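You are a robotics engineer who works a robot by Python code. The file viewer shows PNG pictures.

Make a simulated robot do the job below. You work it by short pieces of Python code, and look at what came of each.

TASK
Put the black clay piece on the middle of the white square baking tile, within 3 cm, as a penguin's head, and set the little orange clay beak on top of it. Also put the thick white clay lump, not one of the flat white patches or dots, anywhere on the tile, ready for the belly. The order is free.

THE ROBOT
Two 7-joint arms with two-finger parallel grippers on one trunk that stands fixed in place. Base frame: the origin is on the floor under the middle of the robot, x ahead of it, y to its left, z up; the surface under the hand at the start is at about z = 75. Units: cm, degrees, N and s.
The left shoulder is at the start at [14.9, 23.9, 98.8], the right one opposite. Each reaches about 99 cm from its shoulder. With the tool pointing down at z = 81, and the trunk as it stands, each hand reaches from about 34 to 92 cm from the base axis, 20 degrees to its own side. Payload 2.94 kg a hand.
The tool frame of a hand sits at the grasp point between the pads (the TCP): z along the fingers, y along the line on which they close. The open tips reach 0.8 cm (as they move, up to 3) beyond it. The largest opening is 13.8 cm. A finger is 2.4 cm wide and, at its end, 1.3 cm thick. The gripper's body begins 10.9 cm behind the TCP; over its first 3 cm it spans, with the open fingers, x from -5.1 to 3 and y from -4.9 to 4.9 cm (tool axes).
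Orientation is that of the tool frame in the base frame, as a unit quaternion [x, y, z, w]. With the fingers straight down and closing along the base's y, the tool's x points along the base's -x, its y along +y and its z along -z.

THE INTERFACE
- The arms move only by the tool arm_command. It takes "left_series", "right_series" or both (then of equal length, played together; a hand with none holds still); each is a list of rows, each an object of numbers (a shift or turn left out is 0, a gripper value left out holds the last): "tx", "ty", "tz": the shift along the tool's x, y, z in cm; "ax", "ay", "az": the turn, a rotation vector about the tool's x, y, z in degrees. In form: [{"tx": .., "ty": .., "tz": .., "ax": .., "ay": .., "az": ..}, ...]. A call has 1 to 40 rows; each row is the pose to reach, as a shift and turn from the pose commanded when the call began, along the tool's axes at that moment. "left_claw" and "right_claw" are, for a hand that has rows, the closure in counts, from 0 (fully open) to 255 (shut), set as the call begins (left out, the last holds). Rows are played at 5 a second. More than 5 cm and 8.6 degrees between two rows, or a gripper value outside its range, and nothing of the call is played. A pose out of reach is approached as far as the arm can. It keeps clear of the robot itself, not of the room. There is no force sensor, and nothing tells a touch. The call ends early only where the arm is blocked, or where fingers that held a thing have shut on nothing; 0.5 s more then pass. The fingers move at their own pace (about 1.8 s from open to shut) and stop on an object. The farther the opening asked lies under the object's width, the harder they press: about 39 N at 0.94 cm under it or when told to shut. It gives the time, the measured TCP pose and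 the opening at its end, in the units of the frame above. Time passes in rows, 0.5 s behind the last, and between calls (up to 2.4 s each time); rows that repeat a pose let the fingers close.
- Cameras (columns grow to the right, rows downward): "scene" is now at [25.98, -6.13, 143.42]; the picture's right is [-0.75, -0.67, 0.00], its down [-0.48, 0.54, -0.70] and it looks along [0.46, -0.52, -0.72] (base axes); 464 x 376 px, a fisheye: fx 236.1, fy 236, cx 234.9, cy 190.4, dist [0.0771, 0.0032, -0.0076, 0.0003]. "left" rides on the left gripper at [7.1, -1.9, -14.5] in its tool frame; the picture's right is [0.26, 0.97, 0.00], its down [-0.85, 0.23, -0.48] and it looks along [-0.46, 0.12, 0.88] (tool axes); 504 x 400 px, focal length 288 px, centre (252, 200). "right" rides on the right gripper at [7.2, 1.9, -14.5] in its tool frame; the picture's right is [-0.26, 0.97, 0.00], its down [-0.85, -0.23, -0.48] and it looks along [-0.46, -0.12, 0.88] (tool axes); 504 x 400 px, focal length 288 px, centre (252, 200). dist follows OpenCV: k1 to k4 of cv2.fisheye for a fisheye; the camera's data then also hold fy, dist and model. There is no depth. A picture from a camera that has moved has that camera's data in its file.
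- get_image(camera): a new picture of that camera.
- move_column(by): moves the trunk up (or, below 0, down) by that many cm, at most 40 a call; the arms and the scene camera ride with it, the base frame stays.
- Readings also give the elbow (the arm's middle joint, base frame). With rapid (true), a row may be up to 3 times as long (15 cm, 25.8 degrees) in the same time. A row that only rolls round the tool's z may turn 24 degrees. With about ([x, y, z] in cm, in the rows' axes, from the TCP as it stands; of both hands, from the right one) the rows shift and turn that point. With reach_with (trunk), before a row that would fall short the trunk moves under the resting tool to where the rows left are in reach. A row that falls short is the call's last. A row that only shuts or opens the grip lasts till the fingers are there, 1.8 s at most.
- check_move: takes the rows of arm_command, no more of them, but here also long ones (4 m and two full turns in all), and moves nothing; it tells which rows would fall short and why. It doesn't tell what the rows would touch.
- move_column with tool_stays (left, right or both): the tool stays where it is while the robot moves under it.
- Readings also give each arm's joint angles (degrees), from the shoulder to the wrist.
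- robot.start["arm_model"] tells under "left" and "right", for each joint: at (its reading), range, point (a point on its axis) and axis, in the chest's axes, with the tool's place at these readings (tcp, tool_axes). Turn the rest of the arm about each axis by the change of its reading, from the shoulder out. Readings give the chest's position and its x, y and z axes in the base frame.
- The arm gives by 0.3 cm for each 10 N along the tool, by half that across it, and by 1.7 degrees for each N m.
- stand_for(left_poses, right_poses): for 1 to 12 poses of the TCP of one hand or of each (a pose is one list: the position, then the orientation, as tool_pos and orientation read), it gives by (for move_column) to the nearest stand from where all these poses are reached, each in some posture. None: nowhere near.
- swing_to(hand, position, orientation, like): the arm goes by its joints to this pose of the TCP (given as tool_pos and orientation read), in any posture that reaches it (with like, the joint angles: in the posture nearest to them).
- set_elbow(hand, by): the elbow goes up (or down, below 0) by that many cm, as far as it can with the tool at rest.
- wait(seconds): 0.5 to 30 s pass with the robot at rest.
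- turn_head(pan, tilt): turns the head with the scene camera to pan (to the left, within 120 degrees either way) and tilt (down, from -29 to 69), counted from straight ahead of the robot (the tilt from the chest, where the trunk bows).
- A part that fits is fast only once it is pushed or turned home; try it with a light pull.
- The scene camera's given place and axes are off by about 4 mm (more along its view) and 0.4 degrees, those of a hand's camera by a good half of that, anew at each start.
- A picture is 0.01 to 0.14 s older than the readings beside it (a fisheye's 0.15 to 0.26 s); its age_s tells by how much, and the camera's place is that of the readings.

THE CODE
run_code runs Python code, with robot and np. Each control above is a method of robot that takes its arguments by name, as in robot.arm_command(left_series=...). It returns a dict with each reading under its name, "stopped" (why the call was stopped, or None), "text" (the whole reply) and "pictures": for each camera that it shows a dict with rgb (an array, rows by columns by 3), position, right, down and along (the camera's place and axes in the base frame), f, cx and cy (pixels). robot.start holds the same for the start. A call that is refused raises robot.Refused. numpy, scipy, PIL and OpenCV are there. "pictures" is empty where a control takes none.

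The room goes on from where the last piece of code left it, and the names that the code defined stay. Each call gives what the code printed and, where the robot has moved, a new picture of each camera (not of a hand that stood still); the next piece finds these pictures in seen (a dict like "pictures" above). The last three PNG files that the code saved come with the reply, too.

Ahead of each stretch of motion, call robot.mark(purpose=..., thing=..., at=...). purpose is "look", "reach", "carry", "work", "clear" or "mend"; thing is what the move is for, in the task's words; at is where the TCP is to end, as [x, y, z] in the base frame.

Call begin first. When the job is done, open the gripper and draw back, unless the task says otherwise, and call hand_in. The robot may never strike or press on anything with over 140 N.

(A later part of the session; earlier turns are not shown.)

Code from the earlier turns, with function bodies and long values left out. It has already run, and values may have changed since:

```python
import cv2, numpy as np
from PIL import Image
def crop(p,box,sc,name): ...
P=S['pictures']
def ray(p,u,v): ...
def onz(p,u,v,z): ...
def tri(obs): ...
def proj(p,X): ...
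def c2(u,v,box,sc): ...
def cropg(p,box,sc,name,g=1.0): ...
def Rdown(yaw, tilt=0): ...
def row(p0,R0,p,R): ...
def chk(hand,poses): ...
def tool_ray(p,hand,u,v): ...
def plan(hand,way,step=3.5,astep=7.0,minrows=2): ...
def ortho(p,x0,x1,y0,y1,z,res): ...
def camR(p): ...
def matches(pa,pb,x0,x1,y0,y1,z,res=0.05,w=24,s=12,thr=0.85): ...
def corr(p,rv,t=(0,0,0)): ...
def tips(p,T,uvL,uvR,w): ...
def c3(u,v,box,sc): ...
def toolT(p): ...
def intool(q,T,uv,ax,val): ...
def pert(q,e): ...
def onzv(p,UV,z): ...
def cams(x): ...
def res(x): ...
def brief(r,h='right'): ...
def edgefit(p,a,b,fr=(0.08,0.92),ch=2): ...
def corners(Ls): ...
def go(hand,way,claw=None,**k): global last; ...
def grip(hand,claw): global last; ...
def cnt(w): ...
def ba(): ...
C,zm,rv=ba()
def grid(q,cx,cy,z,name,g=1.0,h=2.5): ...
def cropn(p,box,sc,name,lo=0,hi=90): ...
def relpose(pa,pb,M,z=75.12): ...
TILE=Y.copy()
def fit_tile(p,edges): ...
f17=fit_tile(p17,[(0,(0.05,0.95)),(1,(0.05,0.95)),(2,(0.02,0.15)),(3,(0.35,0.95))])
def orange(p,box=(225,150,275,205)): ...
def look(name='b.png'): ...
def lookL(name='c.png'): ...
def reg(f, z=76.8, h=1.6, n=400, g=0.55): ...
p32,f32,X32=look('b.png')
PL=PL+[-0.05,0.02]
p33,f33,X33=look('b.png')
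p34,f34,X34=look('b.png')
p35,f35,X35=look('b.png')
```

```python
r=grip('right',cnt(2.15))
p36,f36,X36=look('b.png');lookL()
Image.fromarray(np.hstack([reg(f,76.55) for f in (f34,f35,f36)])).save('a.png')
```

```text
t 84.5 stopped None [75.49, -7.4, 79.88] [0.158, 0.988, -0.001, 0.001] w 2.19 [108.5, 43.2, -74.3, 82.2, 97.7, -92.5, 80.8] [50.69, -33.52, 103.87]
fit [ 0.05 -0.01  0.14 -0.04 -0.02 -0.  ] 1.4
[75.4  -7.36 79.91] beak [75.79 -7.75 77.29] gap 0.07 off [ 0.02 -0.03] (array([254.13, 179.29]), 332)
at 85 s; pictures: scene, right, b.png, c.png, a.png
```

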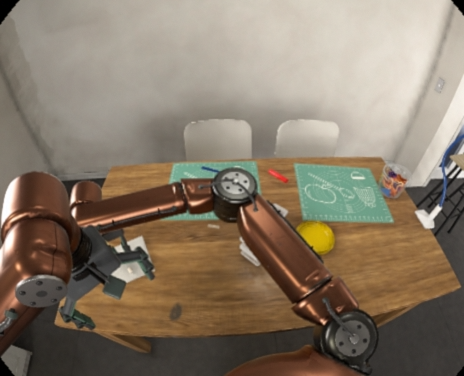

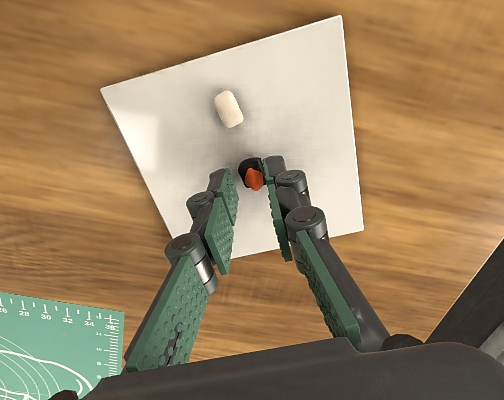

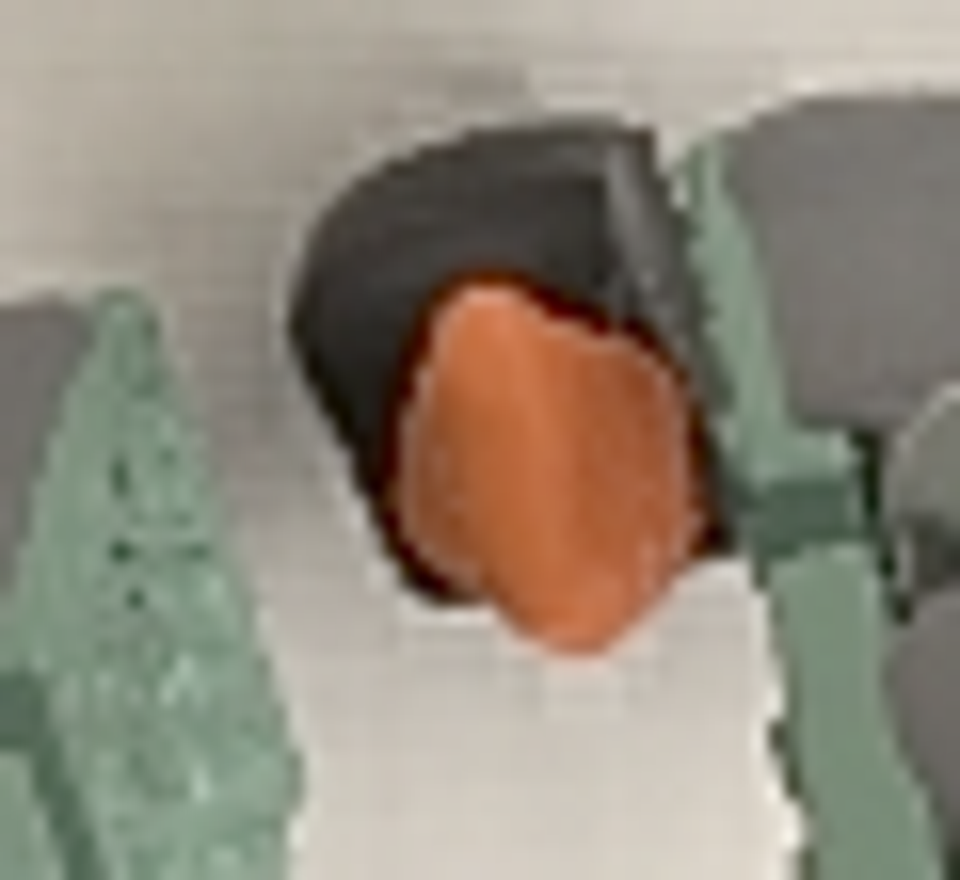

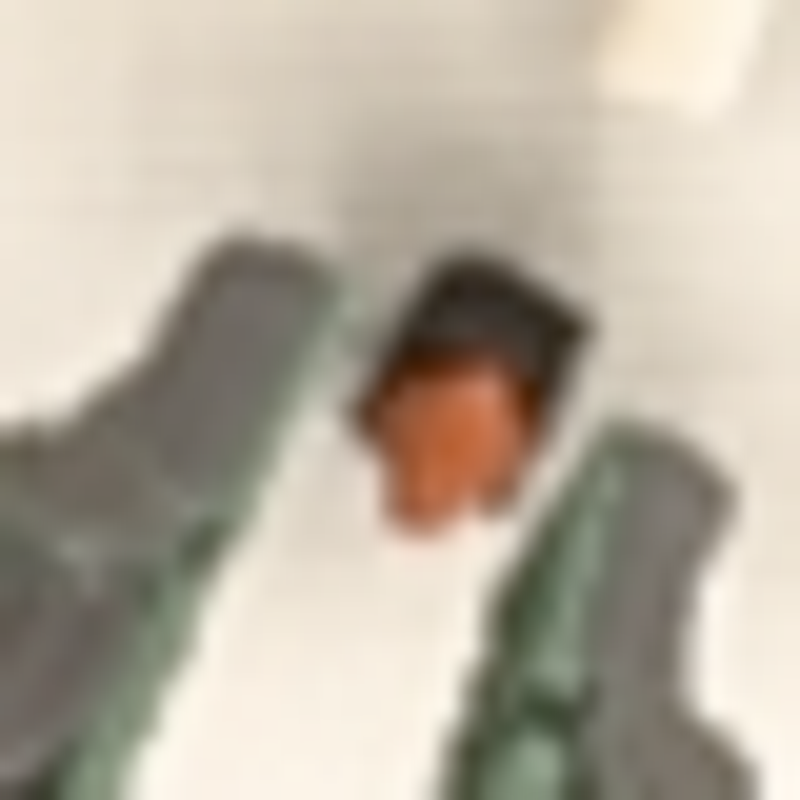

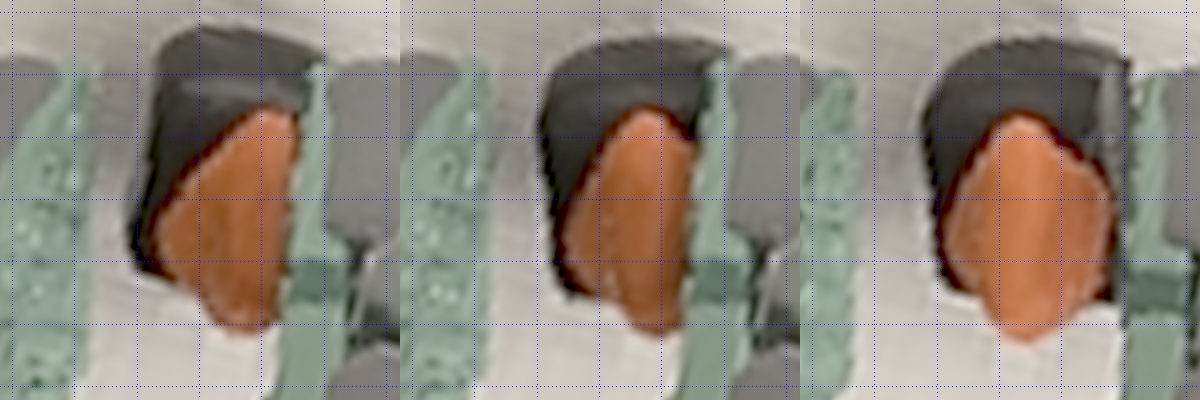

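```python
robot.mark(purpose='clear',thing='little orange clay beak',at=[70,-19,92])
r=go('right',[([*PL,84.5],Rdown(-18)),([74.3,-10,88.5],Rdown(-18)),([70,-19,92],Rdown(-18))],claw=0,step=2.5)
p37=robot.get_image(camera='right')['pictures']['right'];q37=corr(p37,rv)
u=proj(q37,[74,-7,76.3]).astype(int);cropg(p37,(u[0]-35,u[1]-40,u[0]+35,u[1]+40),11,'b.png',0.7);pl=lookL()
```

```text
11 rows
t 87.3 stopped None [70.05, -18.94, 92.01] [0.158, 0.987, 0.0, -0.003] w 13.77 [114.4, 62.2, -68.9, 94.3, 108.0, -102.2, 78.6] [45.1, -43.55, 109.89]
at 87 s; pictures: scene, right, b.png, c.png
```

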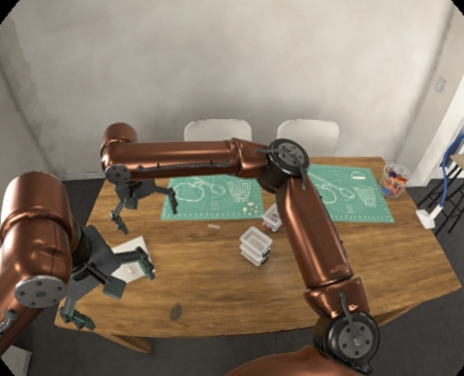

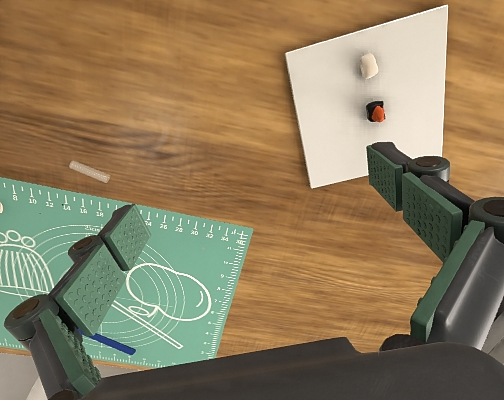

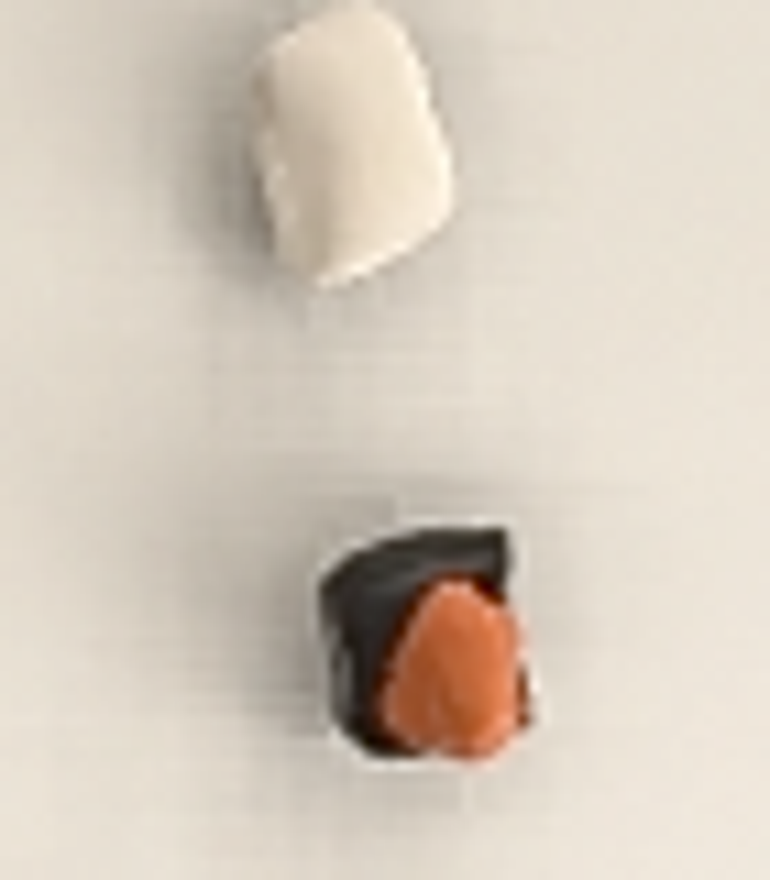

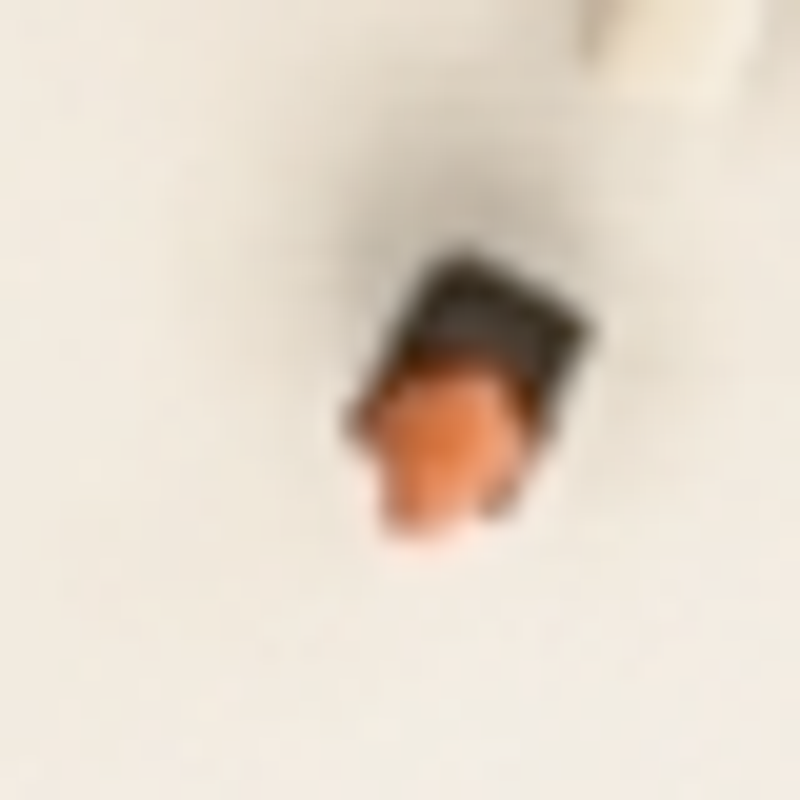

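```python
bx=(355,92,400,132);o_a=orange(p37,bx)
robot.wait(seconds=3)
p38=robot.get_image(camera='right')['pictures']['right'];o_b=orange(p38,bx);print(o_a,o_b)
f38=fit_tile(p38,[(0,(0.05,0.95)),(1,(0.05,0.85)),(2,(0.6,0.95)),(3,(0.05,0.95))])
mid=(TILE[0]+TILE[2])/2;b=(u[0]-35,u[1]-40)
H=onz(f38,*c3(425,640,b,11),76.05);Wl=onz(f38,*c3(350,145,b,11),76.2)
print('tile middle',mid,'head',H,'off',np.linalg.norm((H-mid)[:2]).round(2),'white',Wl,'from middle',np.linalg.norm((Wl-mid)[:2]).round(2))
print('beak',tri([(f38,*o_b[0]),(f36,*orange(p36)[0])]))
sN=robot.get_image(camera='scene')['pictures']['scene']
Image.fromarray(np.vstack([np.asarray(s['rgb']).astype(np.uint8)[150:290,100:420] for s in (P['scene'],sN)])).resize((1280,1120),Image.BICUBIC).save('a.png')
```

```text
(array([378.44, 114.23]), 175) (array([379.33, 114.18]), 169)
fit [-0.04 -0.   -0.07 -0.08 -0.01 -0.01] 1.13
tile middle [75.55 -7.73 75.55] head [75.81 -7.51 76.05] off 0.33 white [71.41 -6.47 76.2 ] from middle 4.33
beak (array([75.95, -7.53, 76.93]), [0.01, 0.01])
at 90 s; pictures: scene, a.png
```

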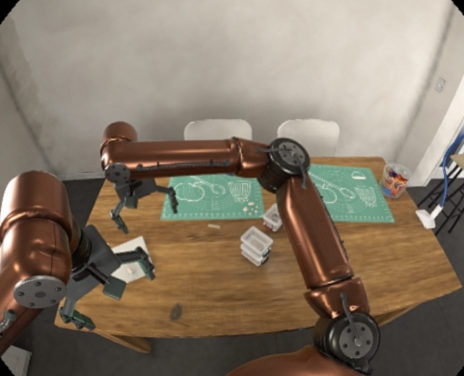

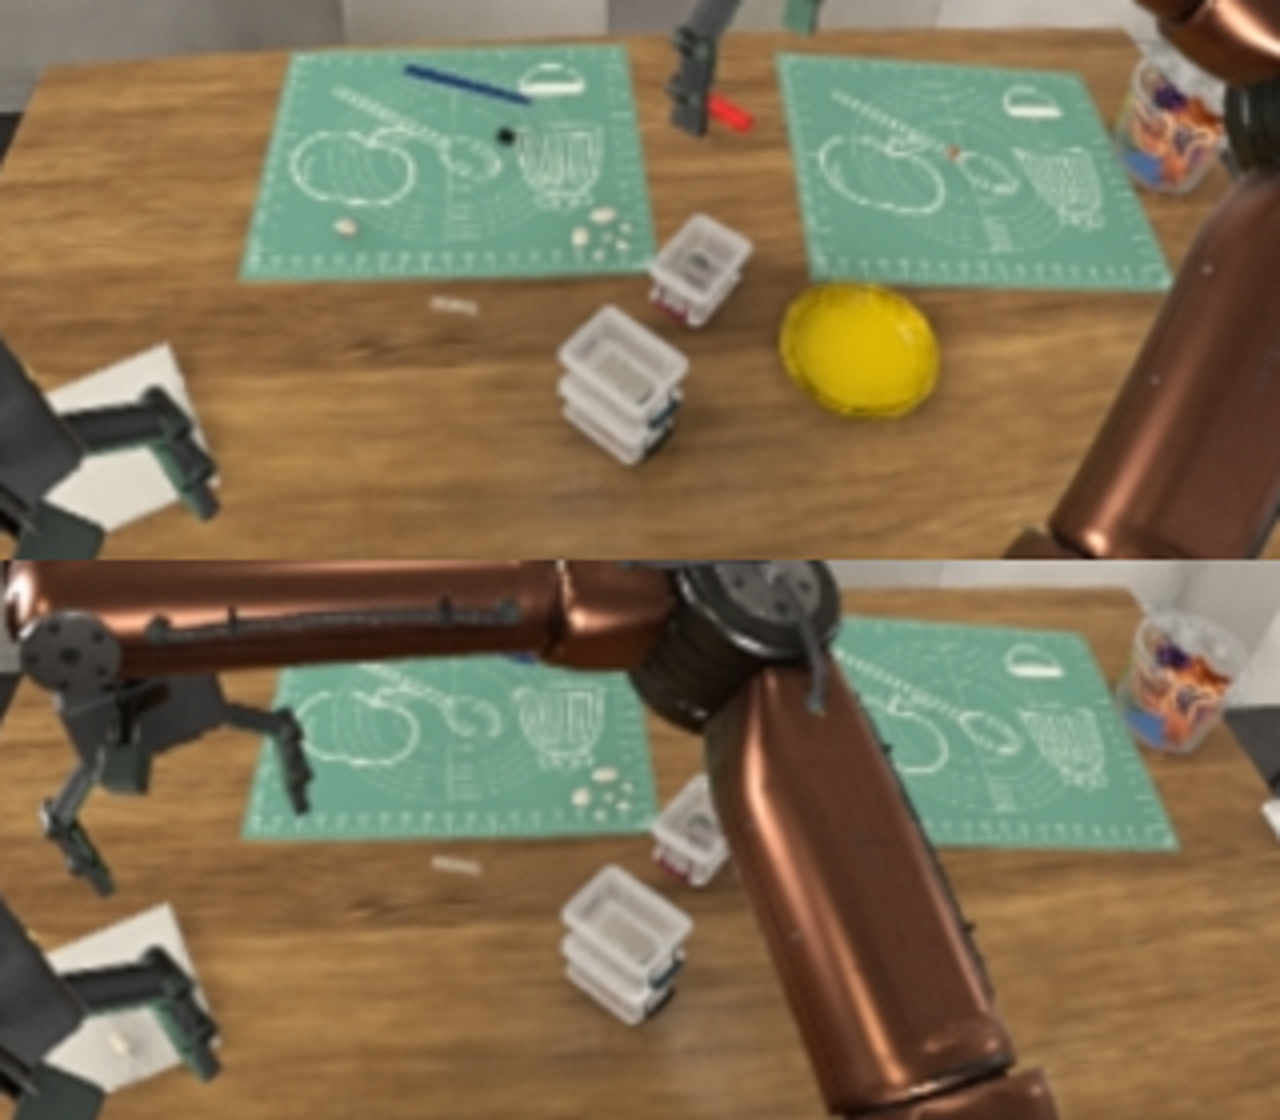

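```python
f37=fit_tile(p37,[(0,(0.05,0.95)),(1,(0.05,0.85)),(2,(0.6,0.95)),(3,(0.05,0.95))])
print(onz(f37,*o_a[0],76.93),onz(f38,*o_b[0],76.93))
Image.fromarray(np.hstack([reg(f,76.55,h=2.0) for f in (f37,f38)])).save('a.png');lookL();
```

```text
fit [-0.03  0.01 -0.09 -0.09 -0.01 -0.02] 1.31
[75.94 -7.53 76.93] [75.95 -7.53 76.93]
at 90 s; pictures: a.png, c.png
```

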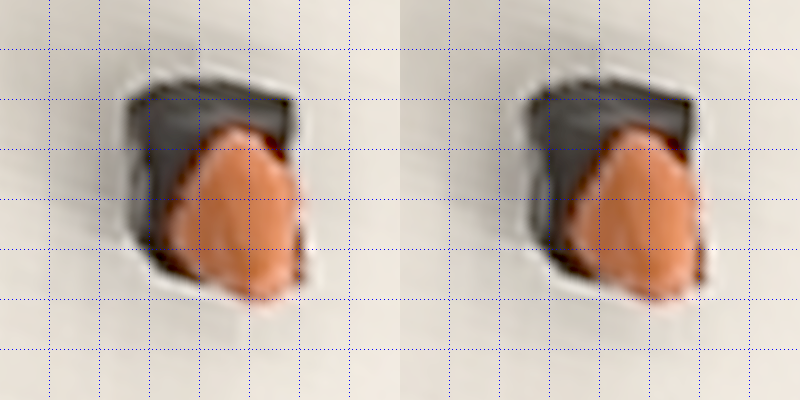

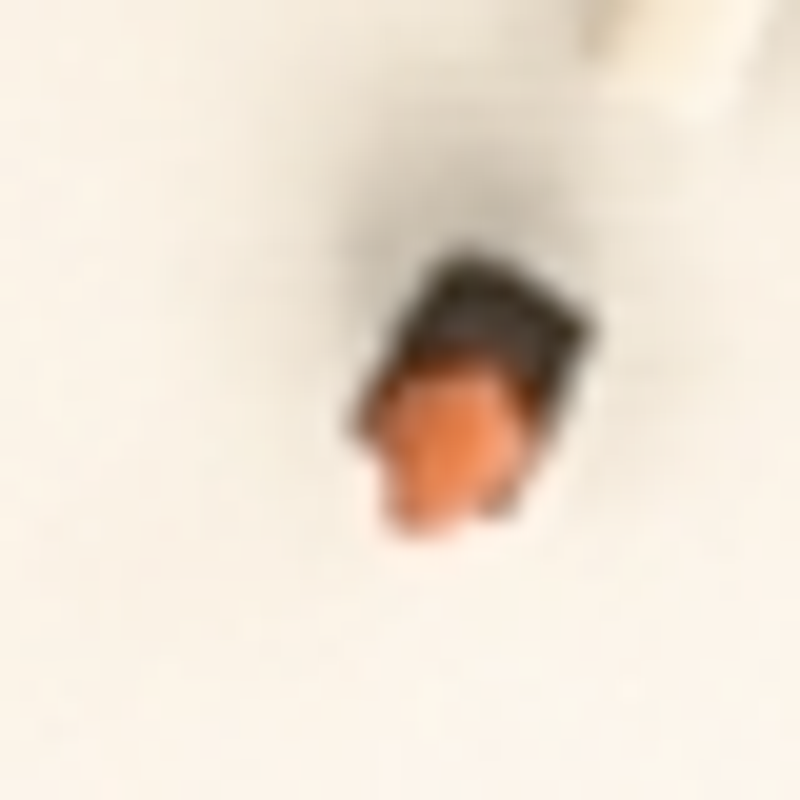

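Request:
hand_in()

```text
Handed in.
```

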